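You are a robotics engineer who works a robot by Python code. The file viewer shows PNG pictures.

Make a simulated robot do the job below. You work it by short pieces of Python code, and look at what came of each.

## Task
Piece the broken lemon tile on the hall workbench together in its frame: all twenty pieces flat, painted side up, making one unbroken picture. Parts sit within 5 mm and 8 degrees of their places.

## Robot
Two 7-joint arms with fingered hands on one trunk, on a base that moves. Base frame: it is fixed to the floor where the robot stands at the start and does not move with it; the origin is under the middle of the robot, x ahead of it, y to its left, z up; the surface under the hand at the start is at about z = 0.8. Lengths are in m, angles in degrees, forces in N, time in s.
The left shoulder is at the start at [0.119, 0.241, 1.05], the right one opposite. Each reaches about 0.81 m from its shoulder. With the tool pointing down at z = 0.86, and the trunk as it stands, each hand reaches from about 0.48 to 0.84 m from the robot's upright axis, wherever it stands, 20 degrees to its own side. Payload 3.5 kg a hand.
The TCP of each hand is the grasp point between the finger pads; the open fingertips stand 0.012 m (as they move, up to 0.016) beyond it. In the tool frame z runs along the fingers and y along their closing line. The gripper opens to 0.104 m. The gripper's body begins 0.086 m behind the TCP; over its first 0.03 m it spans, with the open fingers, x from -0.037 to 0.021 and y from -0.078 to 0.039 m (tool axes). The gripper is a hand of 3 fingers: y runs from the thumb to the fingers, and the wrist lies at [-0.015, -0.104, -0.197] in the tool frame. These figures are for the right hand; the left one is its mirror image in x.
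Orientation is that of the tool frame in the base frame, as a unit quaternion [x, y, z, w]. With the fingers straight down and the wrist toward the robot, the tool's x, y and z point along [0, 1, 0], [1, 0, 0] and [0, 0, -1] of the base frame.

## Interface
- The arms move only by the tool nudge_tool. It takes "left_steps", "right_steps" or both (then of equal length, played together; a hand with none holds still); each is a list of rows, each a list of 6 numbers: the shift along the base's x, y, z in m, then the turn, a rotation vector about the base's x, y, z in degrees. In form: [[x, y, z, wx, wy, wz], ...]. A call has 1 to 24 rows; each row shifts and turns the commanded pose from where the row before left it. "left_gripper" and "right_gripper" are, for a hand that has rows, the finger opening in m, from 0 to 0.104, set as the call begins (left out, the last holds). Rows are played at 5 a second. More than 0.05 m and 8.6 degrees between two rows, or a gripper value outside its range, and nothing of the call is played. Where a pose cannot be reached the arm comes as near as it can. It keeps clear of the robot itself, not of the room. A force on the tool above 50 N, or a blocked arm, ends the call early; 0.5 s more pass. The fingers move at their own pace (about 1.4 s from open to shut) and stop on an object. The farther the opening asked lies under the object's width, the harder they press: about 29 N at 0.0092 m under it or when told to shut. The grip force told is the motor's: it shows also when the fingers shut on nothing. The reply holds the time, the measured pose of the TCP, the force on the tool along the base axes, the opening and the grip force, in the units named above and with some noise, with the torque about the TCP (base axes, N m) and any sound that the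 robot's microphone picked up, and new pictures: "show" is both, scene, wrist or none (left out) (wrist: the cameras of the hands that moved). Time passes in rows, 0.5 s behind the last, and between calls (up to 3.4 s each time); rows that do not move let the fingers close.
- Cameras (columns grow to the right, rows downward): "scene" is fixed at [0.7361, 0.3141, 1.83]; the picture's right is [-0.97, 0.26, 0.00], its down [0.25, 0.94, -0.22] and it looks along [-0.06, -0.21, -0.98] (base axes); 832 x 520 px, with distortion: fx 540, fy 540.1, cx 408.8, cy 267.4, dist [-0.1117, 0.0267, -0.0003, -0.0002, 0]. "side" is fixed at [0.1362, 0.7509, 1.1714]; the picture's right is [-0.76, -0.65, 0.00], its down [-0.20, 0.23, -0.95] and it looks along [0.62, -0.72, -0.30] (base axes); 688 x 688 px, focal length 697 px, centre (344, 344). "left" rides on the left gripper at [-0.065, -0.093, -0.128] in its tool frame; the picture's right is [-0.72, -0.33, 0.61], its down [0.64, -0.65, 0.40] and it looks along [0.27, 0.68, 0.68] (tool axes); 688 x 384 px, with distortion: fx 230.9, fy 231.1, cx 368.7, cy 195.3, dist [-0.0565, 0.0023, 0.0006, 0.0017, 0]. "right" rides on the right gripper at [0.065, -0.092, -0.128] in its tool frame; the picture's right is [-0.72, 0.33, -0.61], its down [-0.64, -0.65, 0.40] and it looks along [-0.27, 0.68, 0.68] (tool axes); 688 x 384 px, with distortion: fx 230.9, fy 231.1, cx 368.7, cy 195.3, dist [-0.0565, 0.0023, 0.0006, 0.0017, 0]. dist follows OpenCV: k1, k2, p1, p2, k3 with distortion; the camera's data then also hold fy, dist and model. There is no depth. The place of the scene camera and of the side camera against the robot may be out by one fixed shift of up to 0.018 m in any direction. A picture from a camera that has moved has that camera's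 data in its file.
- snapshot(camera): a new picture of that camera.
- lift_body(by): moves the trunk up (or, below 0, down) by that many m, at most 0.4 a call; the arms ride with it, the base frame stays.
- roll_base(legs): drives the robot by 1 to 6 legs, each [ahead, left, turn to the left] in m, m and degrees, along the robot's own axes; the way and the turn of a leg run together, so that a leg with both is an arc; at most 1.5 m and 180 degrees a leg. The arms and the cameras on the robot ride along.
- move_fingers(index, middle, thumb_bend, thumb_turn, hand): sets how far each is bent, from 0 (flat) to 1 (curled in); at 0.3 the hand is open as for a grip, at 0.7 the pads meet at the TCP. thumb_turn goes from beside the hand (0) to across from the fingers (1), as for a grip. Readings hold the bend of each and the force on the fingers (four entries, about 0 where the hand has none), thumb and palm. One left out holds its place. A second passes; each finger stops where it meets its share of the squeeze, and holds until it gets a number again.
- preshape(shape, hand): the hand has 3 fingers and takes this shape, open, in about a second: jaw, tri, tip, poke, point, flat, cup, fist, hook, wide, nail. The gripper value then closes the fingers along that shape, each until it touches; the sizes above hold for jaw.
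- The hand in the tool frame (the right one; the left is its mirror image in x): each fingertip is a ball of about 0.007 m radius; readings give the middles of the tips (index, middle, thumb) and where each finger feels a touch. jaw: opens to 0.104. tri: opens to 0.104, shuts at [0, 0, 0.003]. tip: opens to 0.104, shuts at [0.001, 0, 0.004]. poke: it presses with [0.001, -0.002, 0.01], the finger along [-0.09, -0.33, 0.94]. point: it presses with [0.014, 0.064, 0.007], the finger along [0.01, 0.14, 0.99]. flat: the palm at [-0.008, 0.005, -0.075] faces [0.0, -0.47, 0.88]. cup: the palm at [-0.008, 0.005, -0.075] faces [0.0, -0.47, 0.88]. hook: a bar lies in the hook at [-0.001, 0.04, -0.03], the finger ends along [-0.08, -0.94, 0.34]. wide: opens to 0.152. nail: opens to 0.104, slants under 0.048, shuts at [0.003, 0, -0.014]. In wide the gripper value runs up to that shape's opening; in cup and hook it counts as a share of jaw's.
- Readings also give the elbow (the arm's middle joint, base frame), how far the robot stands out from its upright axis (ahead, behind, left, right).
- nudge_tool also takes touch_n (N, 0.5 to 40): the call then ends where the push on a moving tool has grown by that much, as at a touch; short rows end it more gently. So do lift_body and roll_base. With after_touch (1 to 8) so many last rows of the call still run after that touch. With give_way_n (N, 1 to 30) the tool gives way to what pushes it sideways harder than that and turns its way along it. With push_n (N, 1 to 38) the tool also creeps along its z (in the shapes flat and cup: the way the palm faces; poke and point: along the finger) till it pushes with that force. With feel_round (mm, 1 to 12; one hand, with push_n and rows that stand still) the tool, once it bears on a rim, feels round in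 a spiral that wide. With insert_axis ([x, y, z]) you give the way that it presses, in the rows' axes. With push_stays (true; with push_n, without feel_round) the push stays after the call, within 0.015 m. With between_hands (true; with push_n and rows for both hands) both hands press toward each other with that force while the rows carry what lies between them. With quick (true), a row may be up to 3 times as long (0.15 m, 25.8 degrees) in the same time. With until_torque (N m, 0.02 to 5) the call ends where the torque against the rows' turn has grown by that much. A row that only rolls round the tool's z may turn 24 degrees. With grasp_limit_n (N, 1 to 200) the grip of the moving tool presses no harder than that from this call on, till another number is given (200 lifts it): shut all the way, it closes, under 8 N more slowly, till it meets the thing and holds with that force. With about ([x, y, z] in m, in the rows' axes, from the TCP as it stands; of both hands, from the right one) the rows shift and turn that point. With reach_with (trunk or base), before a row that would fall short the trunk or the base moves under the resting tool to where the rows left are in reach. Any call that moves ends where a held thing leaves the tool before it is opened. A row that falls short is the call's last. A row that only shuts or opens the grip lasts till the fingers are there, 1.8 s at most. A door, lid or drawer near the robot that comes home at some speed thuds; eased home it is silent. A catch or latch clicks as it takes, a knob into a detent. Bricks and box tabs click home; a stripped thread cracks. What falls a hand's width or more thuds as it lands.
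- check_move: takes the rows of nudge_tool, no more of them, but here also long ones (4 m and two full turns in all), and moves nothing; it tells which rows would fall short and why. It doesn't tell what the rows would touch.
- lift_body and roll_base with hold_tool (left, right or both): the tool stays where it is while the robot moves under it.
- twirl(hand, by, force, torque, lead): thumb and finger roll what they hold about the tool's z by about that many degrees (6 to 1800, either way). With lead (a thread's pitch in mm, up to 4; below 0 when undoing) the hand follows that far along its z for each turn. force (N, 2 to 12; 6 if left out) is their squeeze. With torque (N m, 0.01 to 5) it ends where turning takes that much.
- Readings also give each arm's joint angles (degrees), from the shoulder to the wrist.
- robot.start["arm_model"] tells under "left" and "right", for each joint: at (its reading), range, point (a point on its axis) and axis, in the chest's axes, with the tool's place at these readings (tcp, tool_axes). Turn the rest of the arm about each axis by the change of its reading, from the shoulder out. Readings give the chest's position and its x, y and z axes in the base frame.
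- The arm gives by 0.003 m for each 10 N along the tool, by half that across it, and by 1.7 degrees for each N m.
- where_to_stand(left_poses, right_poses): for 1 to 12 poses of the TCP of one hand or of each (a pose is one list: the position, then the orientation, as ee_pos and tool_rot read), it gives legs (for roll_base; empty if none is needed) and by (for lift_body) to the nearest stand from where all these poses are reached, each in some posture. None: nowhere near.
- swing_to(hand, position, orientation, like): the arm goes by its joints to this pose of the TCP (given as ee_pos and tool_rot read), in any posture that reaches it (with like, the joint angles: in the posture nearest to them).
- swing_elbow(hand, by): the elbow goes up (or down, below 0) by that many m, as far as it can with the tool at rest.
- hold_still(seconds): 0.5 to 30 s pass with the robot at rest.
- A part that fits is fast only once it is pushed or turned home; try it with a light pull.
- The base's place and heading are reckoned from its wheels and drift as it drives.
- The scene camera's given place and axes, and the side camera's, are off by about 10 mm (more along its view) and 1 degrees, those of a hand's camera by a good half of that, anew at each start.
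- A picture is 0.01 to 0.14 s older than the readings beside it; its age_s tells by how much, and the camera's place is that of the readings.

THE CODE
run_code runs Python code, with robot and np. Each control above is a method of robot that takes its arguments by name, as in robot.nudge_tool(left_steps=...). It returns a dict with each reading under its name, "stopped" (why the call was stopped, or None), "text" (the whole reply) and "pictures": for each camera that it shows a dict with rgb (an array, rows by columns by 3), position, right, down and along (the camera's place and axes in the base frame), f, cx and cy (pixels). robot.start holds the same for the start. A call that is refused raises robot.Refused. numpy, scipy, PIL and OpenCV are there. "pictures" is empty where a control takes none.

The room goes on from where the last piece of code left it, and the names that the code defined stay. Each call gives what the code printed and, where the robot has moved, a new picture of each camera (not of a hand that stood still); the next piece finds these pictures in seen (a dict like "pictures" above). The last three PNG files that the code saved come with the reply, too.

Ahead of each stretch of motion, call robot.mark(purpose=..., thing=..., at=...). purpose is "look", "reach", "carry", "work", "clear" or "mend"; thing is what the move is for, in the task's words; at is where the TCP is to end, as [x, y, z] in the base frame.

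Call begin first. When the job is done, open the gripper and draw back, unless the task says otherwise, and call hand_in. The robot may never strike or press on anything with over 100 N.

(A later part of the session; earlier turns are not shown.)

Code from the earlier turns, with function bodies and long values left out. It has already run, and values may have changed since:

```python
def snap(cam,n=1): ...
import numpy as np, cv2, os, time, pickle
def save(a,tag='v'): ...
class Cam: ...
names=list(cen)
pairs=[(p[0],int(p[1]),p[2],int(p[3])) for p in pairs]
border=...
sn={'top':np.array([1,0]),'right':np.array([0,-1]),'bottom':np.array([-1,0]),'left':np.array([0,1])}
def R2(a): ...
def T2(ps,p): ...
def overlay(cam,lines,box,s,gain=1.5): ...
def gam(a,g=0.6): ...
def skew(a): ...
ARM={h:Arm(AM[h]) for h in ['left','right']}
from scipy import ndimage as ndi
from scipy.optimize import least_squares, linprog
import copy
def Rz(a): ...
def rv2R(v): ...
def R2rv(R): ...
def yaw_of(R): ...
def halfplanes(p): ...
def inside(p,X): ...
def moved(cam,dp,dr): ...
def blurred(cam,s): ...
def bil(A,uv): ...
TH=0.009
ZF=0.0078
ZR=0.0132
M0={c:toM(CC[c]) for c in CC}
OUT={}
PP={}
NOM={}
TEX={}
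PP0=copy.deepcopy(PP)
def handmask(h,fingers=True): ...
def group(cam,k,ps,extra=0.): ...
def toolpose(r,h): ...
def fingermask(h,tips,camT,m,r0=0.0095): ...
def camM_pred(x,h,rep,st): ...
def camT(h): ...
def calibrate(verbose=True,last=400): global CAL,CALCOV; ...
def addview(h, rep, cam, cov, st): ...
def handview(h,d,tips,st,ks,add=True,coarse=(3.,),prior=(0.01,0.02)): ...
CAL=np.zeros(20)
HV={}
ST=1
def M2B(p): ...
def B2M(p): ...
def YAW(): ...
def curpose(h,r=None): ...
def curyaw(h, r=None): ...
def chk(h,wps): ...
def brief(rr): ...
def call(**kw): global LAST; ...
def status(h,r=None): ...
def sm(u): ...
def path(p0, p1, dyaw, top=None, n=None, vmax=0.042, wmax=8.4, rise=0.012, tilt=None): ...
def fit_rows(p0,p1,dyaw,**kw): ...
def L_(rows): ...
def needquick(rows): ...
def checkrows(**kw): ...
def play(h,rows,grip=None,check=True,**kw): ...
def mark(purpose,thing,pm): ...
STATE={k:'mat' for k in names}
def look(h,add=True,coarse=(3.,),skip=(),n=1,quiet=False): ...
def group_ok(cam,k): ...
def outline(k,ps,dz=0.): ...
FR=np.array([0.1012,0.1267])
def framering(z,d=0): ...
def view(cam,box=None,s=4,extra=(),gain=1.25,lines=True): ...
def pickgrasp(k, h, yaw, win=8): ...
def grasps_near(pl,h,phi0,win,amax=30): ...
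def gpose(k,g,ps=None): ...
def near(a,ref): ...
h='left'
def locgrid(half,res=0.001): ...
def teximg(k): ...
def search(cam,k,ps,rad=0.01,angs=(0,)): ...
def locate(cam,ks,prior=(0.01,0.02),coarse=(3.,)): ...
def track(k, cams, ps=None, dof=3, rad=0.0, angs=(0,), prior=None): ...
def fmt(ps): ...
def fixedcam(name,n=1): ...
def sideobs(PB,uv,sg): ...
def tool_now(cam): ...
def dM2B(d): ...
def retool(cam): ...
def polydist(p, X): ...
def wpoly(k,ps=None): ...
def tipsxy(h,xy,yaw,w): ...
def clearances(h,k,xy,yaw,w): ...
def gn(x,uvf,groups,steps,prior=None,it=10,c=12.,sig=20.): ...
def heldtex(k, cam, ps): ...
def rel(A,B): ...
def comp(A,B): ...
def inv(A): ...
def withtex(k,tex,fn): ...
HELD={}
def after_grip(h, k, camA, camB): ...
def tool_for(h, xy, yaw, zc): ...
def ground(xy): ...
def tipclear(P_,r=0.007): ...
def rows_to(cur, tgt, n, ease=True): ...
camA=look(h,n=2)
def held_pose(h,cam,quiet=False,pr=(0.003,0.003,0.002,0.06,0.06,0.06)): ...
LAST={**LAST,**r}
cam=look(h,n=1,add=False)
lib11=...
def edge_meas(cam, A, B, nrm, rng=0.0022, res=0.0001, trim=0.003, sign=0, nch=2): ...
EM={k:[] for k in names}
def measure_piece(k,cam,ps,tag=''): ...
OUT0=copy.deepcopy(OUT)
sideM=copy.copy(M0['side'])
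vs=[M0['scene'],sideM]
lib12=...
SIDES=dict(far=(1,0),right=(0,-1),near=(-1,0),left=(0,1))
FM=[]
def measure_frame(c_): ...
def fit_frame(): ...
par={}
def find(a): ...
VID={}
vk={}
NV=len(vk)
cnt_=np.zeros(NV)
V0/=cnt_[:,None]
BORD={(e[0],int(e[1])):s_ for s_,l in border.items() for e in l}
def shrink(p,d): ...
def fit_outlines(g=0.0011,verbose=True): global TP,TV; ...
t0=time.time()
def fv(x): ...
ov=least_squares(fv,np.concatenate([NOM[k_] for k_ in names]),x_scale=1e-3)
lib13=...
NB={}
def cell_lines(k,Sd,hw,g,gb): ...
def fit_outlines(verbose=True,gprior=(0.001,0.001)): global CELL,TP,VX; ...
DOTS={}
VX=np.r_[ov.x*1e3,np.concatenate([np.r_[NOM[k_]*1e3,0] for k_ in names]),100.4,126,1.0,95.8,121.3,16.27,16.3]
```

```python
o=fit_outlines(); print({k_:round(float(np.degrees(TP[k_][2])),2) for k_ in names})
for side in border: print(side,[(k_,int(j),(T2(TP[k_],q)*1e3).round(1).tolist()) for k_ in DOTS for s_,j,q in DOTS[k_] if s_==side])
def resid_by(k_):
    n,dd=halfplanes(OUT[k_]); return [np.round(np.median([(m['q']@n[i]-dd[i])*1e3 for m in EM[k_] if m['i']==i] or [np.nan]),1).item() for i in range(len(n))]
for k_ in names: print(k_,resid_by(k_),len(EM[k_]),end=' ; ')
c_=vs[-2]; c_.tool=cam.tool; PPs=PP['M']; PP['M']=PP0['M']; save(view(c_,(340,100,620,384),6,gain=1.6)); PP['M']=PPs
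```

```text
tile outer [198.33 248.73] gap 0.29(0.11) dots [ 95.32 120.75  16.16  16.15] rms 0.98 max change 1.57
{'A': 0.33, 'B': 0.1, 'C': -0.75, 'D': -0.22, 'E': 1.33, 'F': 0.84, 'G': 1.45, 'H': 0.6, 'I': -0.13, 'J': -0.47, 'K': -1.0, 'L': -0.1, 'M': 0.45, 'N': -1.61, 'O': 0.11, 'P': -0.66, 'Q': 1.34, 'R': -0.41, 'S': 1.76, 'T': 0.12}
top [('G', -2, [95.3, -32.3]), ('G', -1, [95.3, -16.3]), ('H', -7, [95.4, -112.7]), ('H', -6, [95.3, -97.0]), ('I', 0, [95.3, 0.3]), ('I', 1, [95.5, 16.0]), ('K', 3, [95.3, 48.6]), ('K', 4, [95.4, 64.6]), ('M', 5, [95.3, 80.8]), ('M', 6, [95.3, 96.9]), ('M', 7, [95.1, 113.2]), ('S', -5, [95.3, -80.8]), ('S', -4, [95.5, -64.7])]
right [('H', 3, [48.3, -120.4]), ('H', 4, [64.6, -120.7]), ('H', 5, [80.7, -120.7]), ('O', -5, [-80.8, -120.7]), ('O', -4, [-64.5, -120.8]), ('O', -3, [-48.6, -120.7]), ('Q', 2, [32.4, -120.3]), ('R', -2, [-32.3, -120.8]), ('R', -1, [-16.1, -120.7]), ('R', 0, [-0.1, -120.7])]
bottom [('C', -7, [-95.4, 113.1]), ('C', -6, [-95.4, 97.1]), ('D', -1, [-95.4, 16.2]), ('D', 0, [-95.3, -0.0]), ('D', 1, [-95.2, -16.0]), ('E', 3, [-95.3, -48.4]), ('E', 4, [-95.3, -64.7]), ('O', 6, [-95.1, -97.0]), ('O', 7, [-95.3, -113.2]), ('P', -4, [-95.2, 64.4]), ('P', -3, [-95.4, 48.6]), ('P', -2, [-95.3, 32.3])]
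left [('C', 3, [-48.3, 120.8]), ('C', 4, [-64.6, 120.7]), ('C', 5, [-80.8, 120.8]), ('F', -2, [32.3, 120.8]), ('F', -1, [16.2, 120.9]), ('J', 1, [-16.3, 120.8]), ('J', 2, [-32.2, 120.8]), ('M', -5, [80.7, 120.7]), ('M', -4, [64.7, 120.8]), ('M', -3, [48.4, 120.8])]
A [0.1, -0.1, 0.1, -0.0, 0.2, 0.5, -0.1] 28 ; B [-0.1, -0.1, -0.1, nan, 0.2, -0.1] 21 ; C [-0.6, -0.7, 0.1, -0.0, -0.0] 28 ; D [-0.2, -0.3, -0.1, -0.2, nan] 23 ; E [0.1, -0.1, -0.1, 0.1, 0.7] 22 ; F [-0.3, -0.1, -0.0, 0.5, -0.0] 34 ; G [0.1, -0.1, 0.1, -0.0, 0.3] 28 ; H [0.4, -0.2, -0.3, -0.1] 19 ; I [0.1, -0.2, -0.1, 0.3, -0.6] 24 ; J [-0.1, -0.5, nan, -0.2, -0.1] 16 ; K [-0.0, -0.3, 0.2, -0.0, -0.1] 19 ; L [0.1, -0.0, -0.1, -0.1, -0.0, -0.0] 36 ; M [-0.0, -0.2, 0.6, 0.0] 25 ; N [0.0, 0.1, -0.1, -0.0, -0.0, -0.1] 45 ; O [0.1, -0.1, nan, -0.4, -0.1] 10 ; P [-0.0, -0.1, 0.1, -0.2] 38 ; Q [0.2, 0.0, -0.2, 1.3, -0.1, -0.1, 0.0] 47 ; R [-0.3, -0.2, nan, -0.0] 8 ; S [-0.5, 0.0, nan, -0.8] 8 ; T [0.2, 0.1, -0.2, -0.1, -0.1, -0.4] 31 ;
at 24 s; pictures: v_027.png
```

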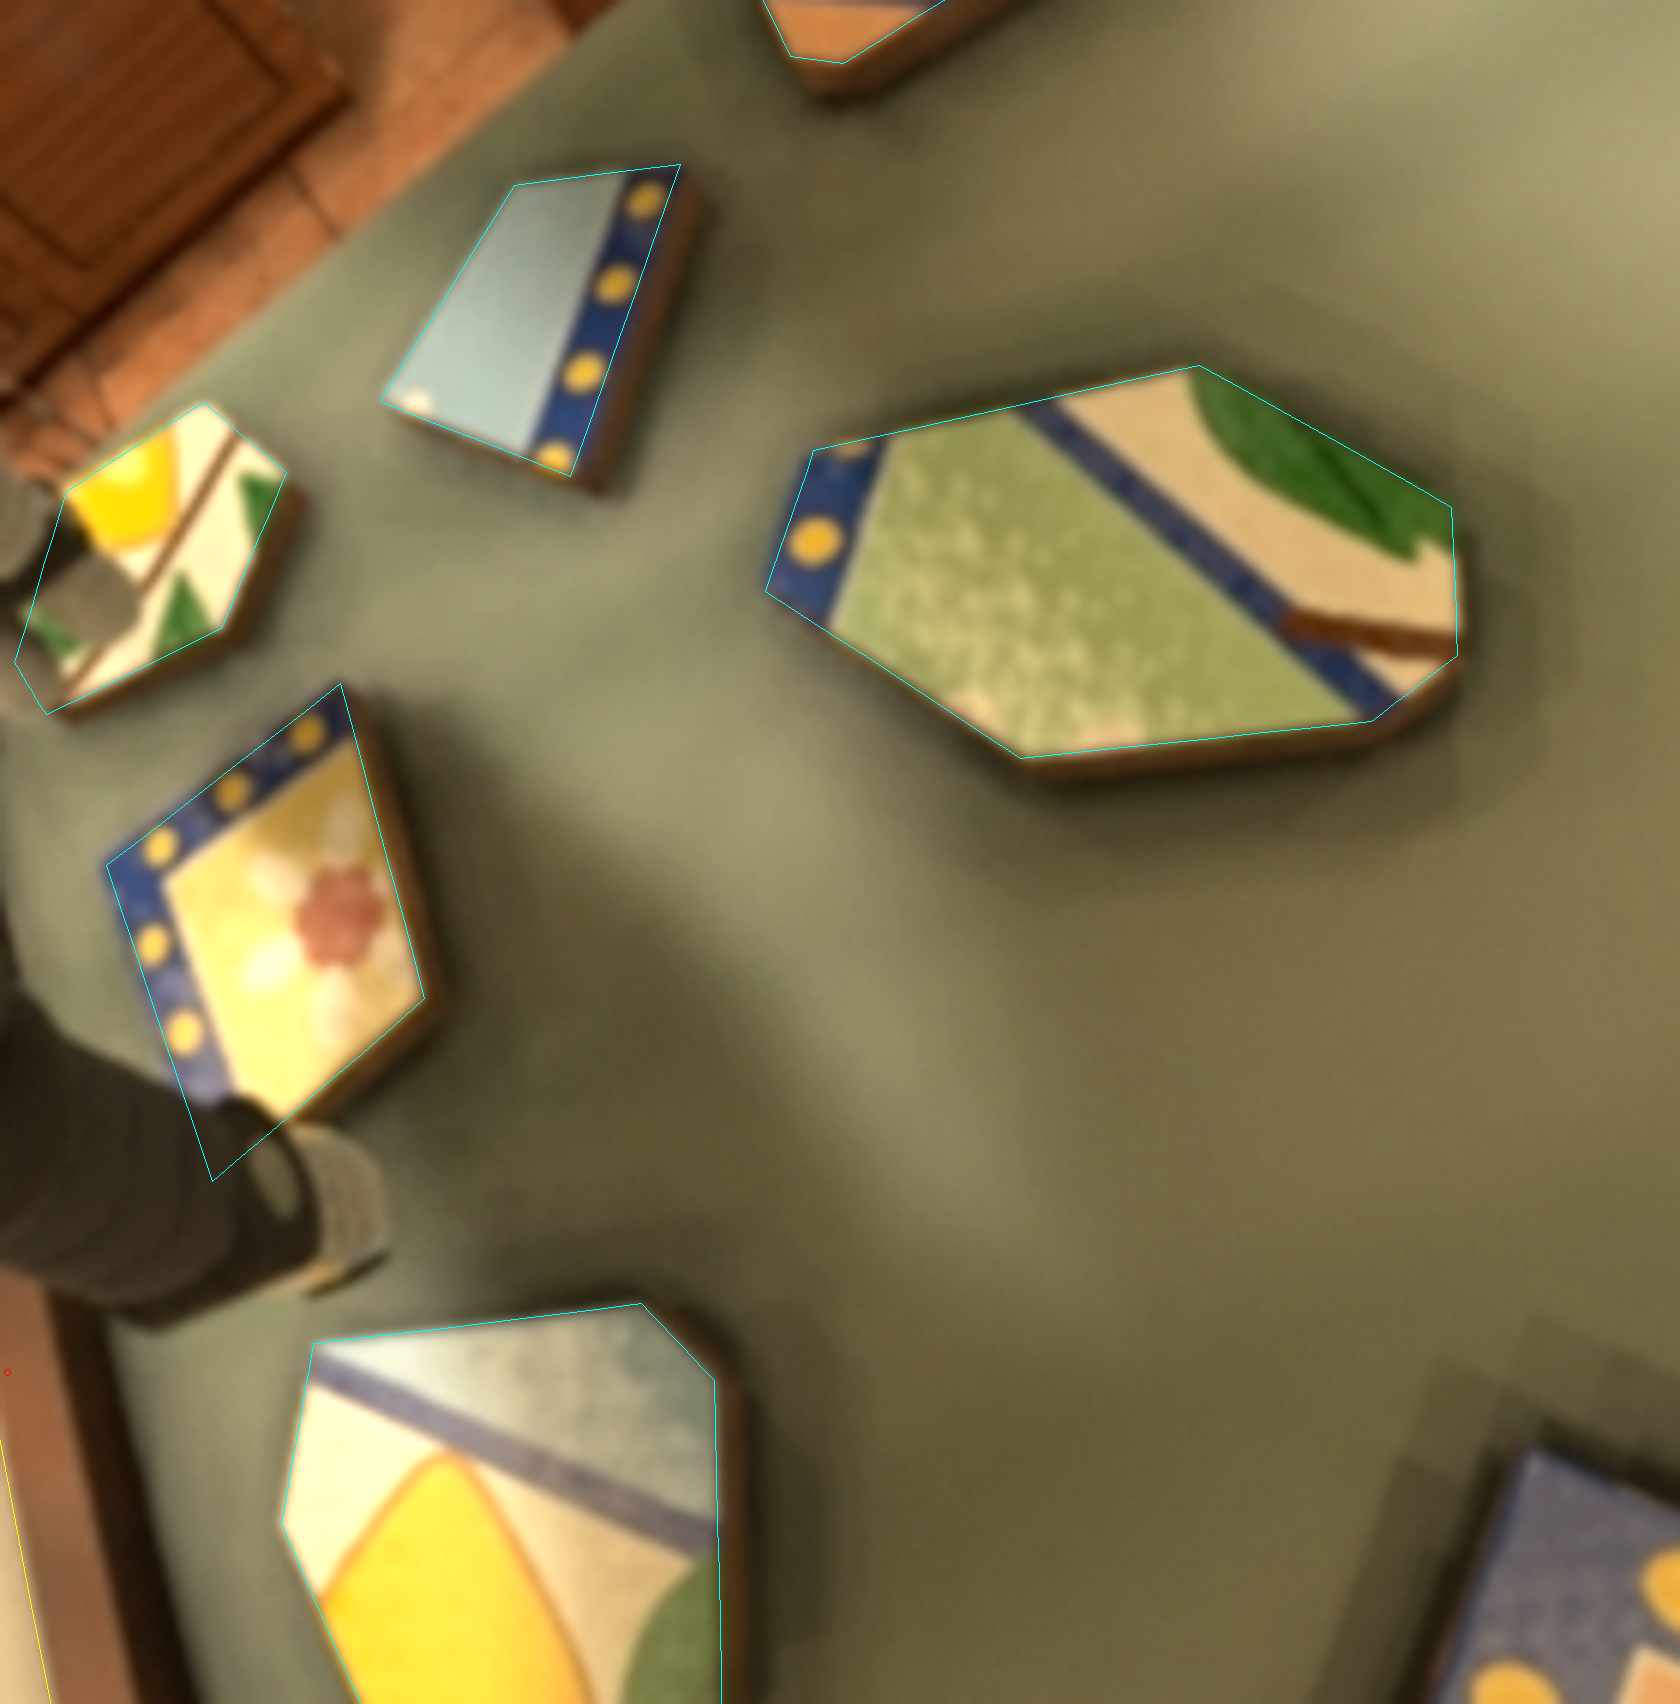

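```python
def border_profile(k,cam,ps):
    out=[]
    for (side,j,q) in DOTS.get(k,[]):
        nn=R2(-TP[k][2])@sn[side]; tt=np.array([-nn[1],nn[0]])
        for sg in (-1,1):
            c=q+tt*sg*0.008
            if min(inside(OUT[k],c-nn*0.003+tt*0.003),inside(OUT[k],c-nn*0.003-tt*0.003))<0.001: continue
            d=np.arange(-0.009,0.009,0.0001); X=c+np.linspace(-0.002,0.002,9)[:,None,None]*tt+d[None,:,None]*nn
            Pw=np.dstack([X,0*X[...,0]])@ps[0].T+ps[1]; uv=cam.proj(Pw); H,W=cam.rgb.shape[:2]
            if uv.min()<3 or uv[...,0].max()>W-4 or uv[...,1].max()>H-4: continue
            if getattr(cam,'mask',None) is not None and cam.mask[uv[...,1].astype(int),uv[...,0].astype(int)].any(): continue
            ut=uv[-1,90]-uv[0,90]; ut/=np.linalg.norm(ut); sc=abs((uv[4,95]-uv[4,85])@np.array([-ut[1],ut[0]]))
            I=bil(blurred(cam,0),uv.reshape(-1,2))[:,:3].reshape(9,-1,3).mean(0); y=I[:,2]-0.5*I[:,0]-0.5*I[:,1]
            def cross(a,b,lo,hi):
                lv=(y[(d>a[0])&(d<a[1])].mean()+y[(d>b[0])&(d<b[1])].mean())/2; m=(d>lo)&(d<hi); s=y[m]-lv; i=np.where(s[:-1]*s[1:]<0)[0]
                return (d[m][i[0]]+0.0001*s[i[0]]/(s[i[0]]-s[i[0]+1])) if len(i)==1 else np.nan
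            out.append((sc,cross((0.001,0.0025),(0.0068,0.008),0.0025,0.007),cross((-0.0025,-0.001),(-0.008,-0.0068),-0.007,-0.0025),side))
    return out
res_={}
for c_ in vs:
    for k_ in DOTS:
        if not group_ok(c_,k_): continue
        ps,_,gg=track(k_,[c_],PP0[k_])
        if gg and gg[0]['ncc']>0.75 and np.linalg.norm(ps[1]-PP0[k_][1])<0.0008:
            for sc_,o_,i_,side in border_profile(k_,c_,ps):
                if sc_>0.45: res_.setdefault((c_.name,sc_>0.8),[]).append((o_,i_))
for key,v in res_.items(): v=np.array(v)*1e3; print(key,len(v),'outer',np.nanmedian(v[:,0]).round(2),np.nanstd(v[:,0]).round(2),'inner',np.nanmedian(v[:,1]).round(2),np.nanstd(v[:,1]).round(2))
```

```text
('scene', np.False_) 60 outer 5.36 0.17 inner -5.08 0.2
('side', np.False_) 20 outer 4.99 0.41 inner -5.62 0.62
('left', np.False_) 52 outer 5.22 0.41 inner -5.05 0.39
('left', np.True_) 18 outer 5.04 0.28 inner -4.79 0.39
('right', np.False_) 68 outer 5.12 0.25 inner -5.07 0.2
('right', np.True_) 10 outer 5.87 0.26 inner -5.37 0.14
at 24 s; pictures: none, as the robot has not moved
```

```python
lib13b=lib13.replace("np.array([0.00012 if m['wall']<=0.25 else -0.00003 for m in EM[k]])","np.array([0.00004 if m['wall']<=0.25 else -0.00018 for m in EM[k]])").replace("np.array([m['sd'] for m in EM[k]])","np.array([m['sd']*(8 if (k,m['i']) in BORD else 1) for m in EM[k]])").replace("r.append([(x[102]-gprior[0])/gprior[1]]);","r.append([(x[102]-gprior[0])/gprior[1]]); r.append((x[100:102]-x[103:105]-0.00495)/0.00002);")
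exec(lib13b); open('lib13.py','w').write(lib13b)
o=fit_outlines()
ZF,ZR=0.0074,0.0124
WALL={'top':0.10095,'right':0.12637,'bottom':0.10079,'left':0.12646}
FR=np.array([0.10087,0.12642])
def nominal(k): return (Rz(TP[k][2]),np.r_[TP[k][:2],ZF+TH])
def gaps(k,ps):
    # least gap to each placed neighbour and wall
    Pk=wpoly(k,ps); out={}
    for i in range(len(Pk)):
        if (k,i) in BORD: s_=BORD[(k,i)]; out[s_]=WALL[s_]-np.array([Pk[i],Pk[(i+1)%len(Pk)]])@sn[s_]
        elif STATE[NB[(k,i)]]=='set':
            j=NB[(k,i)]; ij=[a for a in range(len(OUT[j])) if NB.get((j,a))==k][0]; n,d=halfplanes(wpoly(j)); out[j]=np.array([Pk[i],Pk[(i+1)%len(Pk)]])@n[ij]-d[ij]
    return out
def pg(k,ps=None): print('  gaps',k,{a:(b*1e3).round(2).tolist() for a,b in gaps(k,ps or PP[k]).items()})
pg('M',nominal('M'))
tg=nominal('M'); tg=(tg[0],tg[1]+[-0.0003,-0.0003,0]); pg('M',tg)
cam=look(h,n=2,add=False); held_pose(h,cam)
T=HELD[h]['T']; tool_t=comp((tg[0],tg[1]+[0,0,0.014]),inv(T))
print(fmt(tool_t),fmt(cam.tool))
rows=rows_to(cam.tool,tool_t,10); rows[:3,2]+=0.002; rows[-3:,2]-=0.002
mark('carry','yellow corner piece of the lemon tile',tool_t[1]-[0,0,0.008])
r=play(h,rows); status(h); print(r['left_fingertips'],r.get('left_touch'))
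cam=look(h,n=3); ps=held_pose(h,cam); pg('M')
sd=fixedcam('side'); save(np.hstack([np.array(view(cam,(290,150,490,350),4,gain=1.3)),np.array(overlay(sd,[(outline('M',ps),(0,255,255))],(235,300,345,400),8,2.))]))
```

```text
tile outer [200.49 251.01] gap 0.42(0.11) dots [ 95.3  120.56  16.13  16.15] rms 0.71 max change 1.46
  gaps M {'left': [0.95, 0.95], 'top': [0.7, 0.7]}
  gaps M {'left': [1.25, 1.25], 'top': [1.0, 1.0]}
 look left tcp [ 44.  122.   30.4] yaw -47.82 tilt [0.28 8.59] vs pred [ 0.1 -0.3  0.4] [-0.01 -0.   -0.03] L0.83 J0.92 I0.90
 held M xyz [ 44.46 122.    29.37] yaw -49.24 tilt [ 2.3 -6.4] slip [-0.17 -0.48 -0.39] [-0.04 -3.09 -0.35] ncc 0.99
xyz [ 72.83 100.79  31.39] yaw -89.30 tilt [-0.1  3.4] xyz [ 44.02 122.03  30.4 ] yaw -45.61 tilt [0.3 8.6]
  >> left joints allow a turn about the tool's z of: [140.0, -150.0]
 left t26.3 pM [ 71.1 101.3  31.9] yaw 1.8 F [0.0, 0.0, 0.0] w 0.0499 grip 5.7 ff [2.4, 3.1, 0.0, 0.1, 5.7] q [128, 50, -119, 109, 61, -60, 70] elb [-0.22  0.31  0.3 ]
[[-0.0062, 0.031, 0.0038], [0.0115, 0.0312, 0.0033], [-0.0001, -0.0336, 0.0025]] [[-0.006, 0.0259, 0.0039], [0.0109, 0.027, 0.0043], [0.0009, -0.028, 0.0035]]
 look left tcp [ 72.3 100.9  31.2] yaw 1.55 tilt [0.14 3.42] vs pred [ 0.6 -1.3  0. ] [ 0.03 -0.   -0.1 ] J0.94 I0.91
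 held M xyz [ 71.81 101.06  31.03] yaw -0.56 tilt [ 1.  -0.4] slip [-0.19 -1.43 -1.2 ] [ 1.13 -2.69  0.52] ncc 0.91
  gaps M {'left': [0.69, 1.77], 'top': [2.0, 3.01]}
at 26 s; pictures: scene, left, side, v_028.png
```

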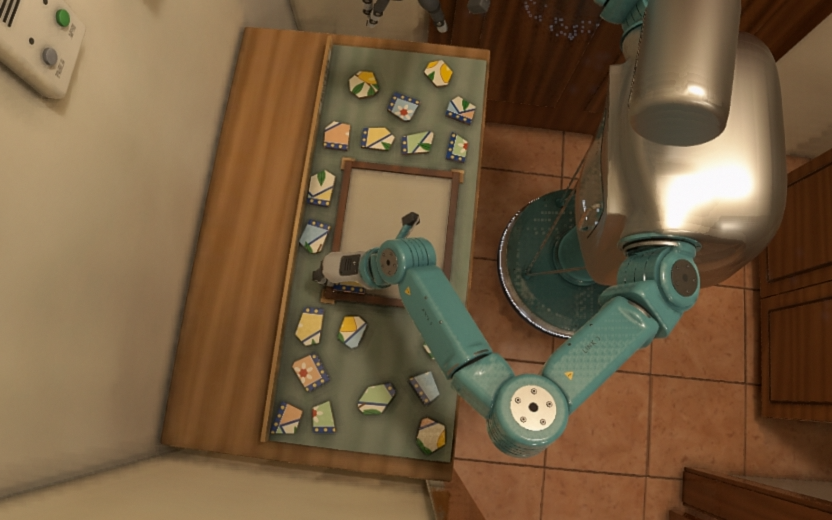

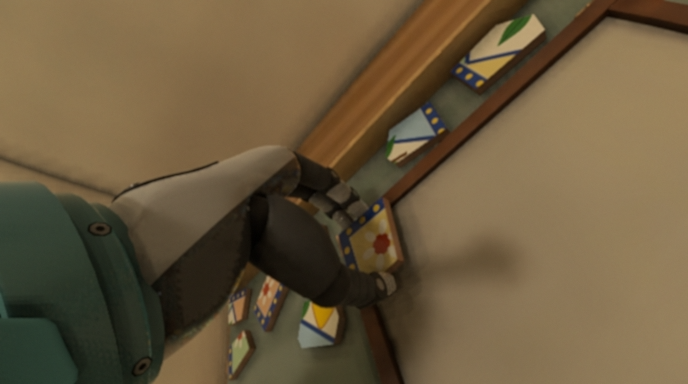

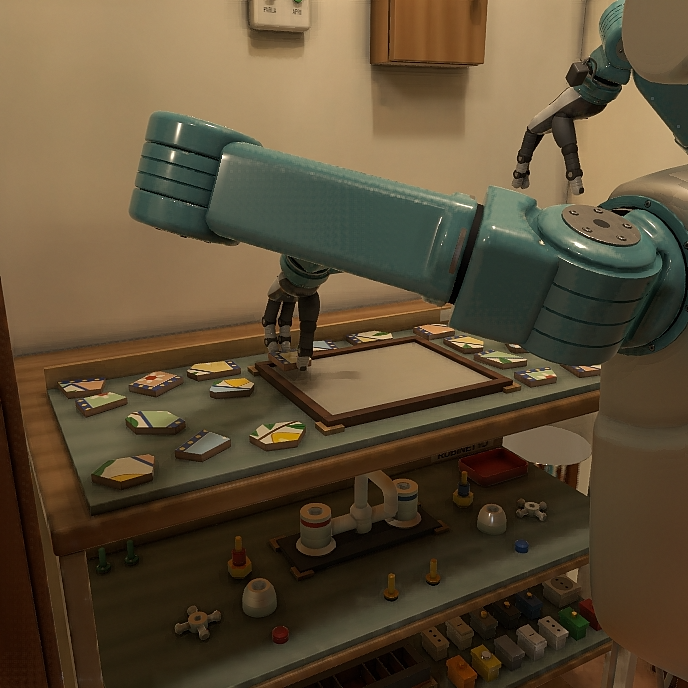

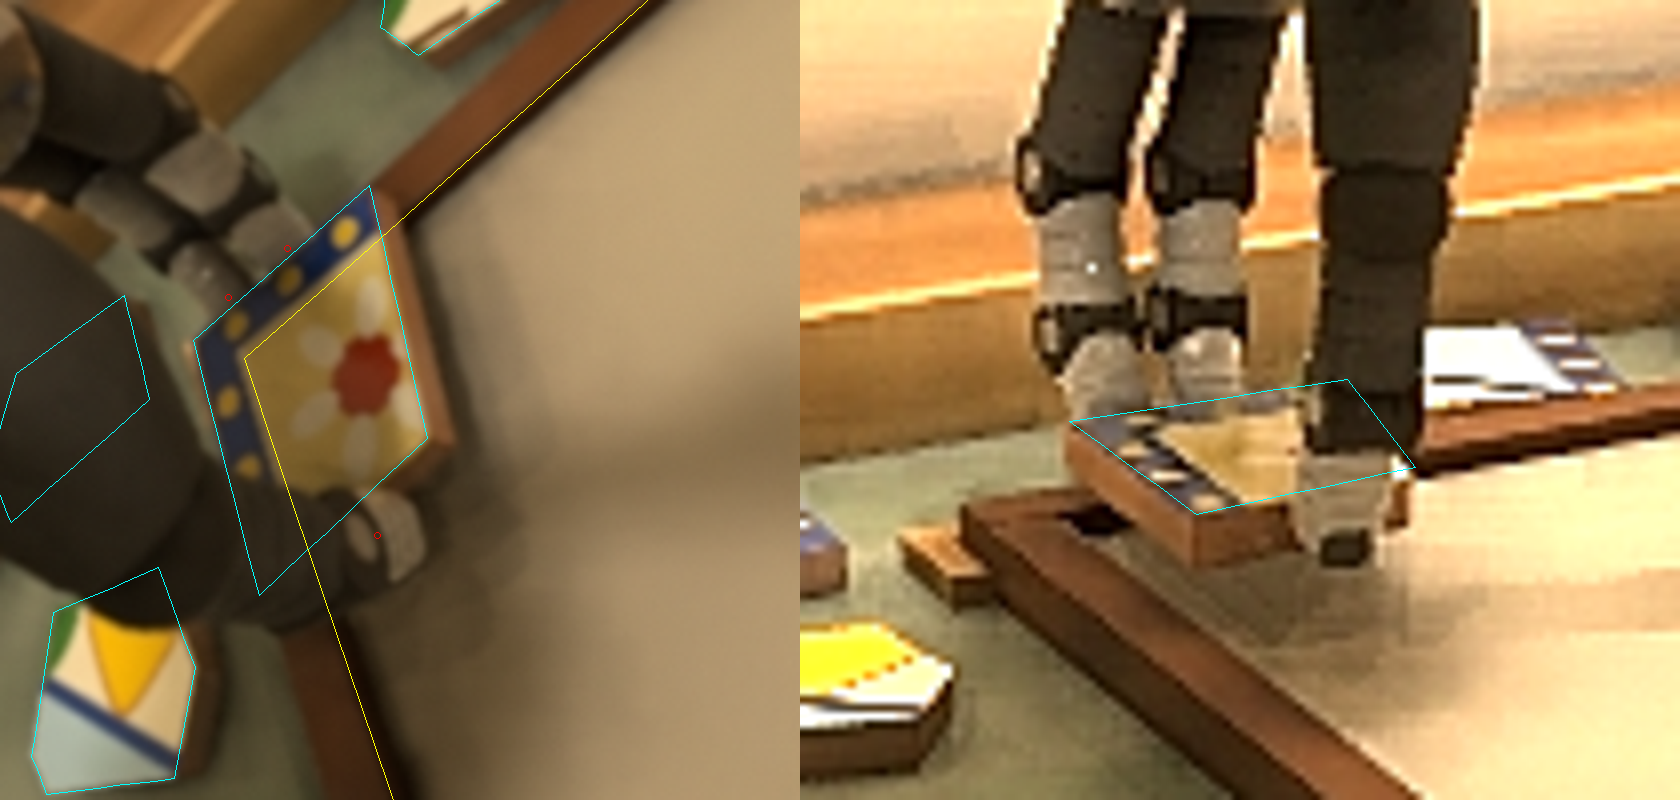

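```python
lib14=r'''
def prism_mask(cam,k,ps,m,grow=3):
    P_=np.vstack([outline(k,ps),outline(k,ps,-TH)]); q=(P_-cam.p)@cam.R
    if q[:,2].min()<0.02: return m
    hull=cv2.convexHull(np.round(cam.proj(P_)).astype(np.int32)); cv2.fillPoly(m,[hull],1)
    if grow: cv2.polylines(m,[hull],True,1,2*grow)
    return m
def frame_fix(cam,cov,verbose=False):
    # refine a located hand camera with the frame's inner edges
    c=copy.copy(cam); c.mask=cam.mask.copy()
    for k in names:
        if STATE[k] in('set','held','loose'): prism_mask(cam,k,PP[k],c.mask)
    obs=[]
    for side,nn in sn.items():
        nrm=np.r_[nn,0.]; t=np.array([-nn[1],nn[0],0.]); hw=WALL[side]; hl=FR[1] if nn[0] else FR[0]
        facing=(cam.p@nrm)<hw; z=ZF if facing else ZR
        for s0 in np.arange(-hl+0.008,hl-0.03,0.022):
            A=nrm*hw+t*s0+[0,0,z]; B=A+t*0.024; q=((A+B)/2-cam.p)@cam.R
            if q[2]<0.02 or np.hypot(q[0],q[1])/q[2]>1.9: continue
            for m in edge_meas(c,A,B,nrm,rng=0.002,sign=-1,nch=1,trim=0.001):
                if m['sc']>0.6 and m['con']>9 and m['n']>20: obs.append((cam.proj(m['p']),nrm,hw,z,np.hypot(0.00025,0.0002/m['sc']),side,m['off']))
    if len(obs)<2: return cam,cov,0
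    Li=np.linalg.cholesky(np.linalg.inv(cov)).T
    def f(x):
        c2=moved(cam,x[:3],x[3:]); U=np.array([o[0] for o in obs]); Z=np.array([o[3] for o in obs]); d=c2.ray(U); P_=c2.p+d*((Z-c2.p[2])/d[:,2])[:,None]
        return np.r_[((P_*np.array([o[1] for o in obs])).sum(1)-np.array([o[2] for o in obs]))/np.array([o[4] for o in obs]),Li@x]
    o=least_squares(f,np.zeros(6),x_scale=1e-3,loss='soft_l1')
    if verbose: print('  frame offs',[(a[5][0],round(a[6]*1e3,2)) for a in obs],'->',(o.fun[:len(obs)]*np.array([a[4] for a in obs])*1e3).round(2))
    return moved(cam,o.x[:3],o.x[3:]),np.linalg.inv(o.jac.T@o.jac),len(obs)
ALLV=[]
def look(h,add=True,coarse=(2.,),skip=(),n=2,quiet=False,verbose=False):
    d=snap(h,n); rep=Cam(d); rep.name=h; c0=camM_pred(CAL,h,rep,ST); rep=copy.copy(rep); rep.rgb=None
    c0.mask=fingermask(h,LAST[h+'_fingertips'],camT(h),handmask(h)); own=c0.mask.copy()
    cT=camT(h); s=1+CAL[12]; Rp=c0.R@cT.R.T; pp=c0.p-Rp@cT.p/s
    if h in HELD:
        k=HELD[h]['k']; PP[k]=comp((Rp,pp),HELD[h]['T']); prism_mask(c0,k,PP[k],c0.mask,2)
    ks=[k for k in names if STATE[k] in('mat','set') and k not in skip and group_ok(c0,k)]
    ks=sorted(ks,key=lambda k:np.linalg.norm(PP[k][1]-c0.p))[:11]
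    cam,cov,gs=locate(c0,ks,prior=(0.0006,0.0009),coarse=coarse)
    cov=cov*4 if gs else np.diag([0.0012**2]*3+[0.002**2]*3)
    cam,cov,nf=frame_fix(cam,cov,verbose)
    if add and len(gs)>=3: addview(h,rep,cam,cov/4,ST)
    cam.mask=own; cam.cov=cov; cam.gs=gs; retool(cam); Rt,pt=cam.tool; cam.toolpred=(Rp,pp)
    Jt=np.c_[np.eye(3),-skew(pt-cam.p)]; cam.sd=np.sqrt(np.diag(Jt@cov@Jt.T))
    if not quiet: print(' look',h,'tcp',(pt*1e3).round(2),'sd',(cam.sd*1e3).round(2),'yaw %.2f'%np.degrees(np.arctan2(Rt[1,1],Rt[0,1])),'tilt',np.degrees(Rt[:2,2]).round(1),'vs pred',((pt-pp)*1e3).round(1),''.join(g['name'] for g in gs),'fr',nf)
    return cam
def held_pose(h,cam,others=(),quiet=False,pr=(0.002,0.00006,0.00025,0.02,0.04,0.06),keep=True):
    H=HELD[h]; k=H['k']; T0=H['T0']; gs=[];cs=[];Xs=[]
    ps=comp(cam.tool,H['T'])
    g=withtex(k,H['tex'],lambda:group(cam,k,ps)); gs.append(g); cs.append(cam); Xs.append(H['tex']['X'])
    for c in others:
        g=group(c,k,ps)
        if g: gs.append(g); cs.append(c); Xs.append(TEX[k]['X'])
    def T_(x): return rv2R(x[3:])@T0[0],T0[1]+x[:3]
    def uvf(x):
        R,p=comp(cam.tool,T_(x)); return [c.proj(X@R.T+p) for c,X in zip(cs,Xs)]
    x0=np.r_[H['T'][1]-T0[1],R2rv(H['T'][0]@T0[0].T)]
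    x,cov=gn(x0,uvf,gs,[1e-4]*3+[1e-3]*3,(np.zeros(6),list(pr)),it=12)
    p6=comp(cam.tool,T_(x))
    if not quiet: print(' held',k,fmt(p6),'slip',(x[:3]*1e3).round(2),np.degrees(x[3:]).round(2),'ncc',[round(g['ncc'],2) for g in gs])
    if keep: H['T']=T_(x); PP[k]=p6
    return p6
def robot_mask(c,hands=('left','right'),tools={}):
    # rough silhouette of the arms and hands in a fixed camera
    m=np.zeros(c.rgb.shape[:2],np.uint8); Rc=np.array(LAST['chest axes']).T; pc=np.array(LAST['chest position'])
    for h in hands:
        _,_,P_,_=ARM[h].fk(np.radians(LAST[h+'_joint angles'])); P_=np.array([B2M(pc+Rc@p) for p in P_])
        Rb,pb=toolpose(LAST,h); Rt,pt=tools.get(h,(Rz(-YAW())@Rb,B2M(pb))); sg=1 if h=='right' else -1; W=lambda p:pt+Rt@np.array(p)
        caps=[(P_[1],P_[3],0.065,0.065),(P_[3],P_[4],0.065,0.06),(P_[4],P_[5],0.05,0.05),(P_[5],P_[6],0.055,0.055),(P_[5],W([0,-0.05,-0.125]),0.045,0.04),(W([0,-0.05,-0.125]),W([0,0.0,-0.085]),0.036,0.03),(W([sg*0.065,-0.093,-0.135]),W([sg*0.02,-0.08,-0.17]),0.02,0.015)]
        for i,tip in enumerate(LAST[h+'_fingertips']):
            tip=np.array(tip); b=np.array([sg*(0.012 if i==0 else -0.008),0.022,-0.075]) if i<2 else np.array([0,-0.012,-0.068]); a=tip*0.55+b*0.45+[0,0.010 if i<2 else -0.002,0]
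            caps+=[(W(tip),W(a),0.009,0.011),(W(a),W(b),0.011,0.015)]
        for A,B,r0,r1 in caps:
            for u in np.linspace(0,1,12):
                p=A+(B-A)*u; z=((p-c.p)@c.R)[2]
                if z>0.08: cv2.circle(m,tuple(np.clip(np.round(c.proj(p)),-3000,3000).astype(int).tolist()),int(c.fx*(r0+(r1-r0)*u)/z)+1,1,-1)
    return m
def fixedcam(name,n=1,tools={}):
    c=copy.copy(M0[name]); c.rgb=snap(name,n)['rgb']; c.cache={}; c.mask=robot_mask(c,tools=tools); return c
'''
open('lib14.py','w').write(lib14); exec(lib14)
HELD[h]['T0']=(HELD[h]['T0'][0],HELD[h]['T0'][1]+[-0.00011,-0.0005,-0.0001])
cam=look(h,n=3,add=False,verbose=True)
sd=fixedcam('side',2,{h:cam.tool}); sc=fixedcam('scene',2,{h:cam.tool})
held_pose(h,cam); pg('M')
held_pose(h,cam,[sd],pr=(0.003,0.003,0.003,0.06,0.06,0.06),keep=False)
ps=held_pose(h,cam,[sd]); pg('M')
im=sd.rgb.copy(); im[(sd.mask>0)&(ndi.binary_erosion(sd.mask)==0)]=(0,255,255); im2=sc.rgb.copy(); im2[(sc.mask>0)&(ndi.binary_erosion(sc.mask)==0)]=(0,255,255)
save(np.hstack([gam(im[:520]),gam(im2)]))
save(overlay(sd,[(outline('M',ps),(0,255,255)),(framering(ZR),(255,255,0))],(245,330,335,390),14,2.))
```

```text
frame offs [('t', np.float64(0.26)), ('t', np.float64(0.24)), ('t', np.float64(0.21)), ('t', np.float64(0.26)), ('t', np.float64(0.27)), ('t', np.float64(0.29)), ('t', np.float64(0.31)), ('t', np.float64(0.32)), ('t', np.float64(0.32)), ('r', np.float64(-0.04)), ('l', np.float64(-0.37))] -> [ 0.07  0.05  0.03  0.08  0.1   0.12  0.15  0.17  0.17  0.06 -0.13]
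 look left tcp [ 71.86 100.9   31.5 ] sd [0.3  0.15 0.3 ] yaw 1.59 tilt [0.2 3.4] vs pred [ 0.1 -1.3  0.3] JI fr 11
 held M xyz [ 72.24 101.65  30.24] yaw -0.79 tilt [ 0.2 -0.7] slip [ 0.4 -0.  -0. ] [ 0.36 -2.37  0.76] ncc [0.91]
  gaps M {'left': [-0.03, 1.29], 'top': [1.46, 2.69]}
 held M xyz [ 71.22 101.01  31.52] yaw -0.40 tilt [ 1.  -0.8] slip [-0.14 -1.03 -1.31] [ 1.1  -2.28  0.39] ncc [0.91]
 held M xyz [ 72.24 101.65  30.24] yaw -0.81 tilt [ 0.3 -0.7] slip [ 0.4 -0.   0. ] [ 0.4  -2.42  0.77] ncc [0.91]
  gaps M {'left': [-0.04, 1.29], 'top': [1.46, 2.7]}
at 26 s; pictures: v_029.png, v_030.png
```

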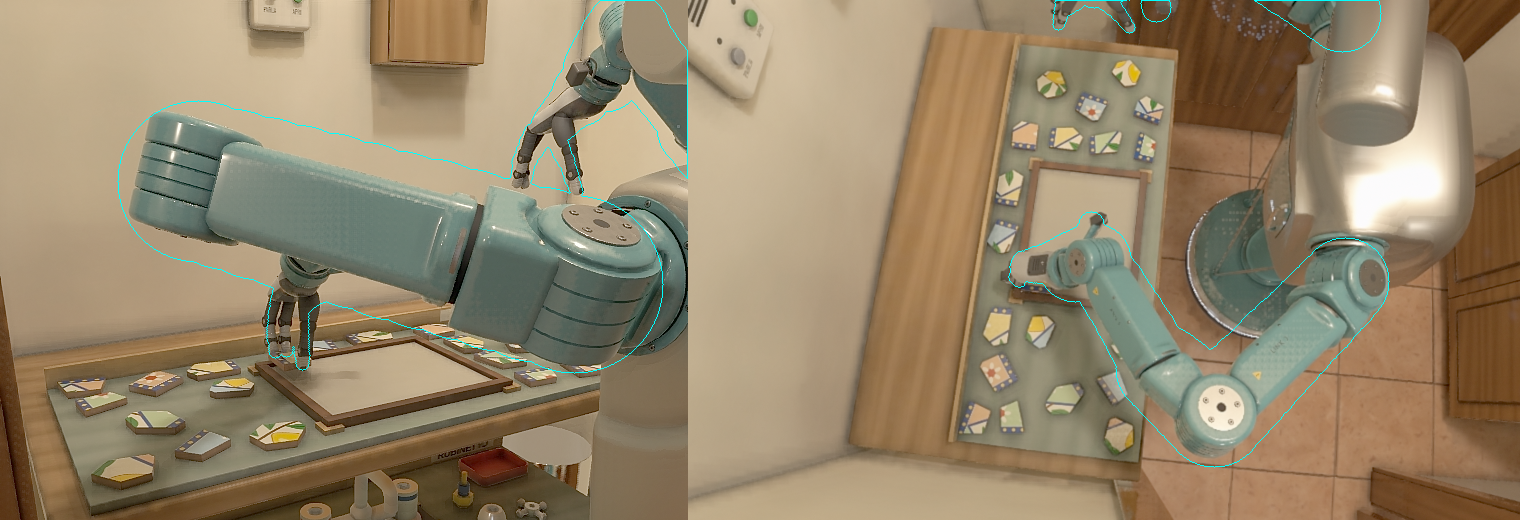

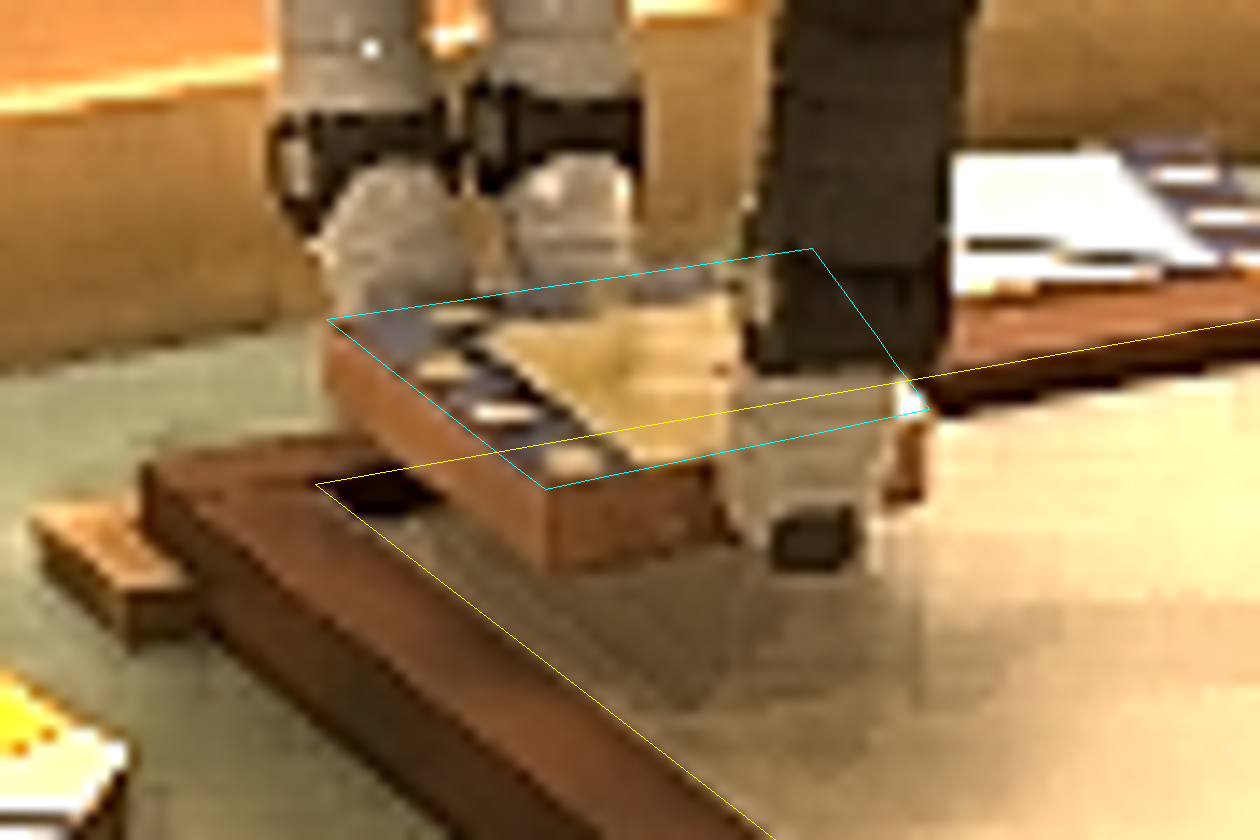

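```python
def move_piece_rows(h,cam,tg,n=4,level=True):
    T=HELD[h]['T']; return rows_to(cam.tool,comp(tg,inv(T)),n)
nm=nominal('M'); tg=(nm[0],np.r_[nm[1][:2]+[-0.0002,0.0],0.0232]); pg('M',tg)
rows=move_piece_rows(h,cam,tg,4); print(rows.sum(0))
mark('carry','yellow corner piece of the lemon tile',cam.tool[1]-[0,0,0.007])
r=play(h,rows,check=False); status(h); print(r['left_fingertips'],r.get('left_touch'))
cam=look(h,n=3,add=False); ps=held_pose(h,cam); pg('M')
```

```text
gaps M {'left': [0.95, 0.95], 'top': [0.9, 0.9]}
[ 9.29163944e-04 -6.56160842e-04 -6.97951164e-03 -7.42307314e-01
  3.20827937e-03  1.31488909e+00]
  >> left joints allow a turn about the tool's z of: [140.0, -150.0]
 left t27.5 pM [ 71.9 101.3  24.5] yaw 3.2 F [-0.3, -0.5, 1.7] w 0.0498 grip 5.9 ff [3.8, 3.0, 0.0, 0.0, 5.8] q [127, 49, -119, 109, 60, -59, 73] elb [-0.21  0.31  0.3 ]
[[-0.0062, 0.031, 0.0038], [0.0115, 0.0312, 0.0033], [0.0005, -0.0336, 0.0026]] [[-0.007, 0.0285, 0.0055], [0.0104, 0.0274, 0.0041], [0.0013, -0.0281, 0.0038]]
 look left tcp [ 72.01 100.68  24.88] sd [0.3  0.16 0.36] yaw 3.05 tilt [0.1 2.9] vs pred [ 0.1 -0.2 -0.4] JI fr 10
 held M xyz [ 72.36 101.55  23.5 ] yaw 0.61 tilt [ 0.1 -0.5] slip [ 0.51 -0.01  0.12] [ 0.27 -2.12  0.81] ncc [0.91]
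  gaps M {'left': [0.83, 0.73], 'top': [1.93, 1.83]}
at 27 s; pictures: scene, left, side
```

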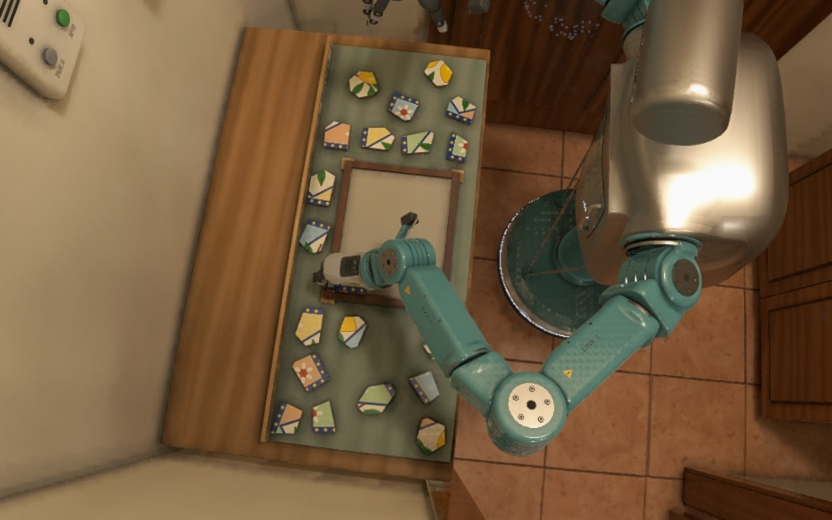

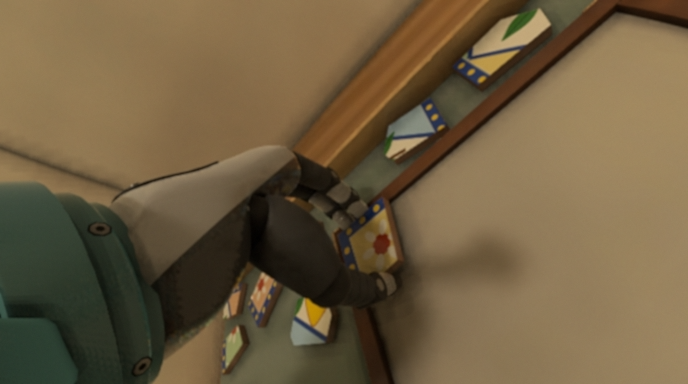

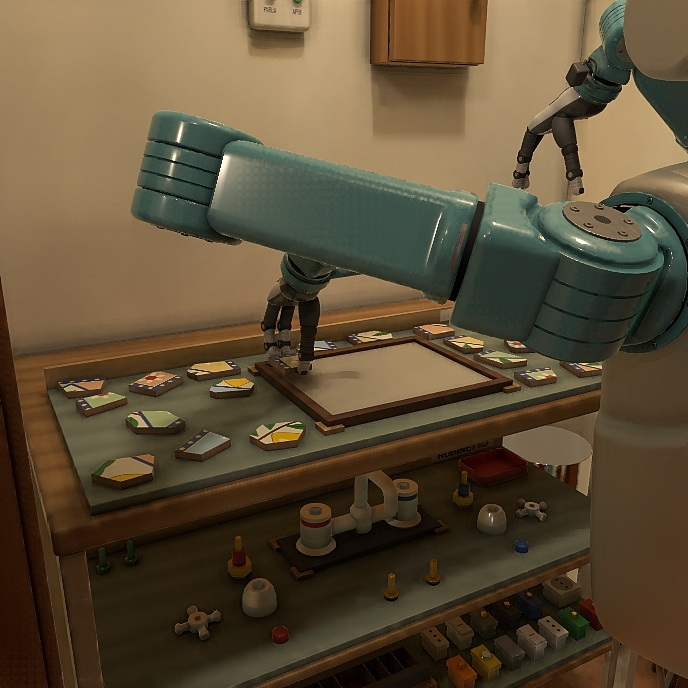

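```python
before=PP['M']
mark('carry','yellow corner piece of the lemon tile',cam.tool[1])
r=play(h,[[0]*6],grip=0.058,check=False); status(h); print(r['left_fingertips'],r.get('left_touch'))
Hh=HELD.pop(h); STATE['M']='loose'; PP['M']=(Rz(yaw_of(before[0])),np.r_[before[1][:2],ZF+TH])
cam=look(h,n=3,add=False); sd=fixedcam('side',2,{h:cam.tool}); sc=fixedcam('scene',2,{h:cam.tool})
for nm_,tex in (('scene tex',TEX['M']),('held tex',Hh['tex'])):
    ps,_,gg=withtex('M',tex,lambda:track('M',[cam],rad=0.004,angs=(-3,0,3))); print(nm_,fmt(ps),[round(g['ncc'],2) for g in gg]); pg('M',ps)
    p6,_,gg=withtex('M',tex,lambda:track('M',[cam],ps,dof=6)); print('   6dof',fmt(p6))
PP['M']=ps
save(np.hstack([np.array(view(cam,(300,160,450,320),5,gain=1.5)),np.array(overlay(sd,[(outline('M',ps),(0,255,255))],(240,320,340,400),10,2.))]))
```

```text
>> left joints allow a turn about the tool's z of: [140.0, -150.0]
 left t28.5 pM [ 71.8 101.3  24.5] yaw 3.2 F [-0.9, -0.2, 0.2] w 0.0572 grip 0.0 ff [0.3, 0.0, 0.0, 0.0, 0.0] q [127, 49, -119, 109, 60, -59, 73] elb [-0.22  0.31  0.3 ]
[[-0.0063, 0.0352, 0.0037], [0.0107, 0.0357, 0.004], [-0.0002, -0.0365, 0.0029]] None
 look left tcp [ 71.75 100.75  25.05] sd [0.17 0.12 0.16] yaw 3.09 tilt [0.1 3. ] vs pred [-0.2 -0.3 -0.1] JIR fr 11
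scene tex xyz [ 71.89 101.98  16.4 ] yaw 0.28 tilt [0. 0.] [0.87]
  gaps M {'left': [0.22, 0.45], 'top': [2.26, 2.47]}
   6dof xyz [ 71.26 101.54  17.18] yaw 0.29 tilt [-0.3 -0.1]
held tex xyz [ 72.15 102.07  16.4 ] yaw 0.16 tilt [0. 0.] [0.93]
  gaps M {'left': [0.06, 0.41], 'top': [1.95, 2.28]}
   6dof xyz [ 70.81 101.13  18.25] yaw 0.41 tilt [ 0.5 -0.3]
at 29 s; pictures: scene, left, side, v_031.png
```

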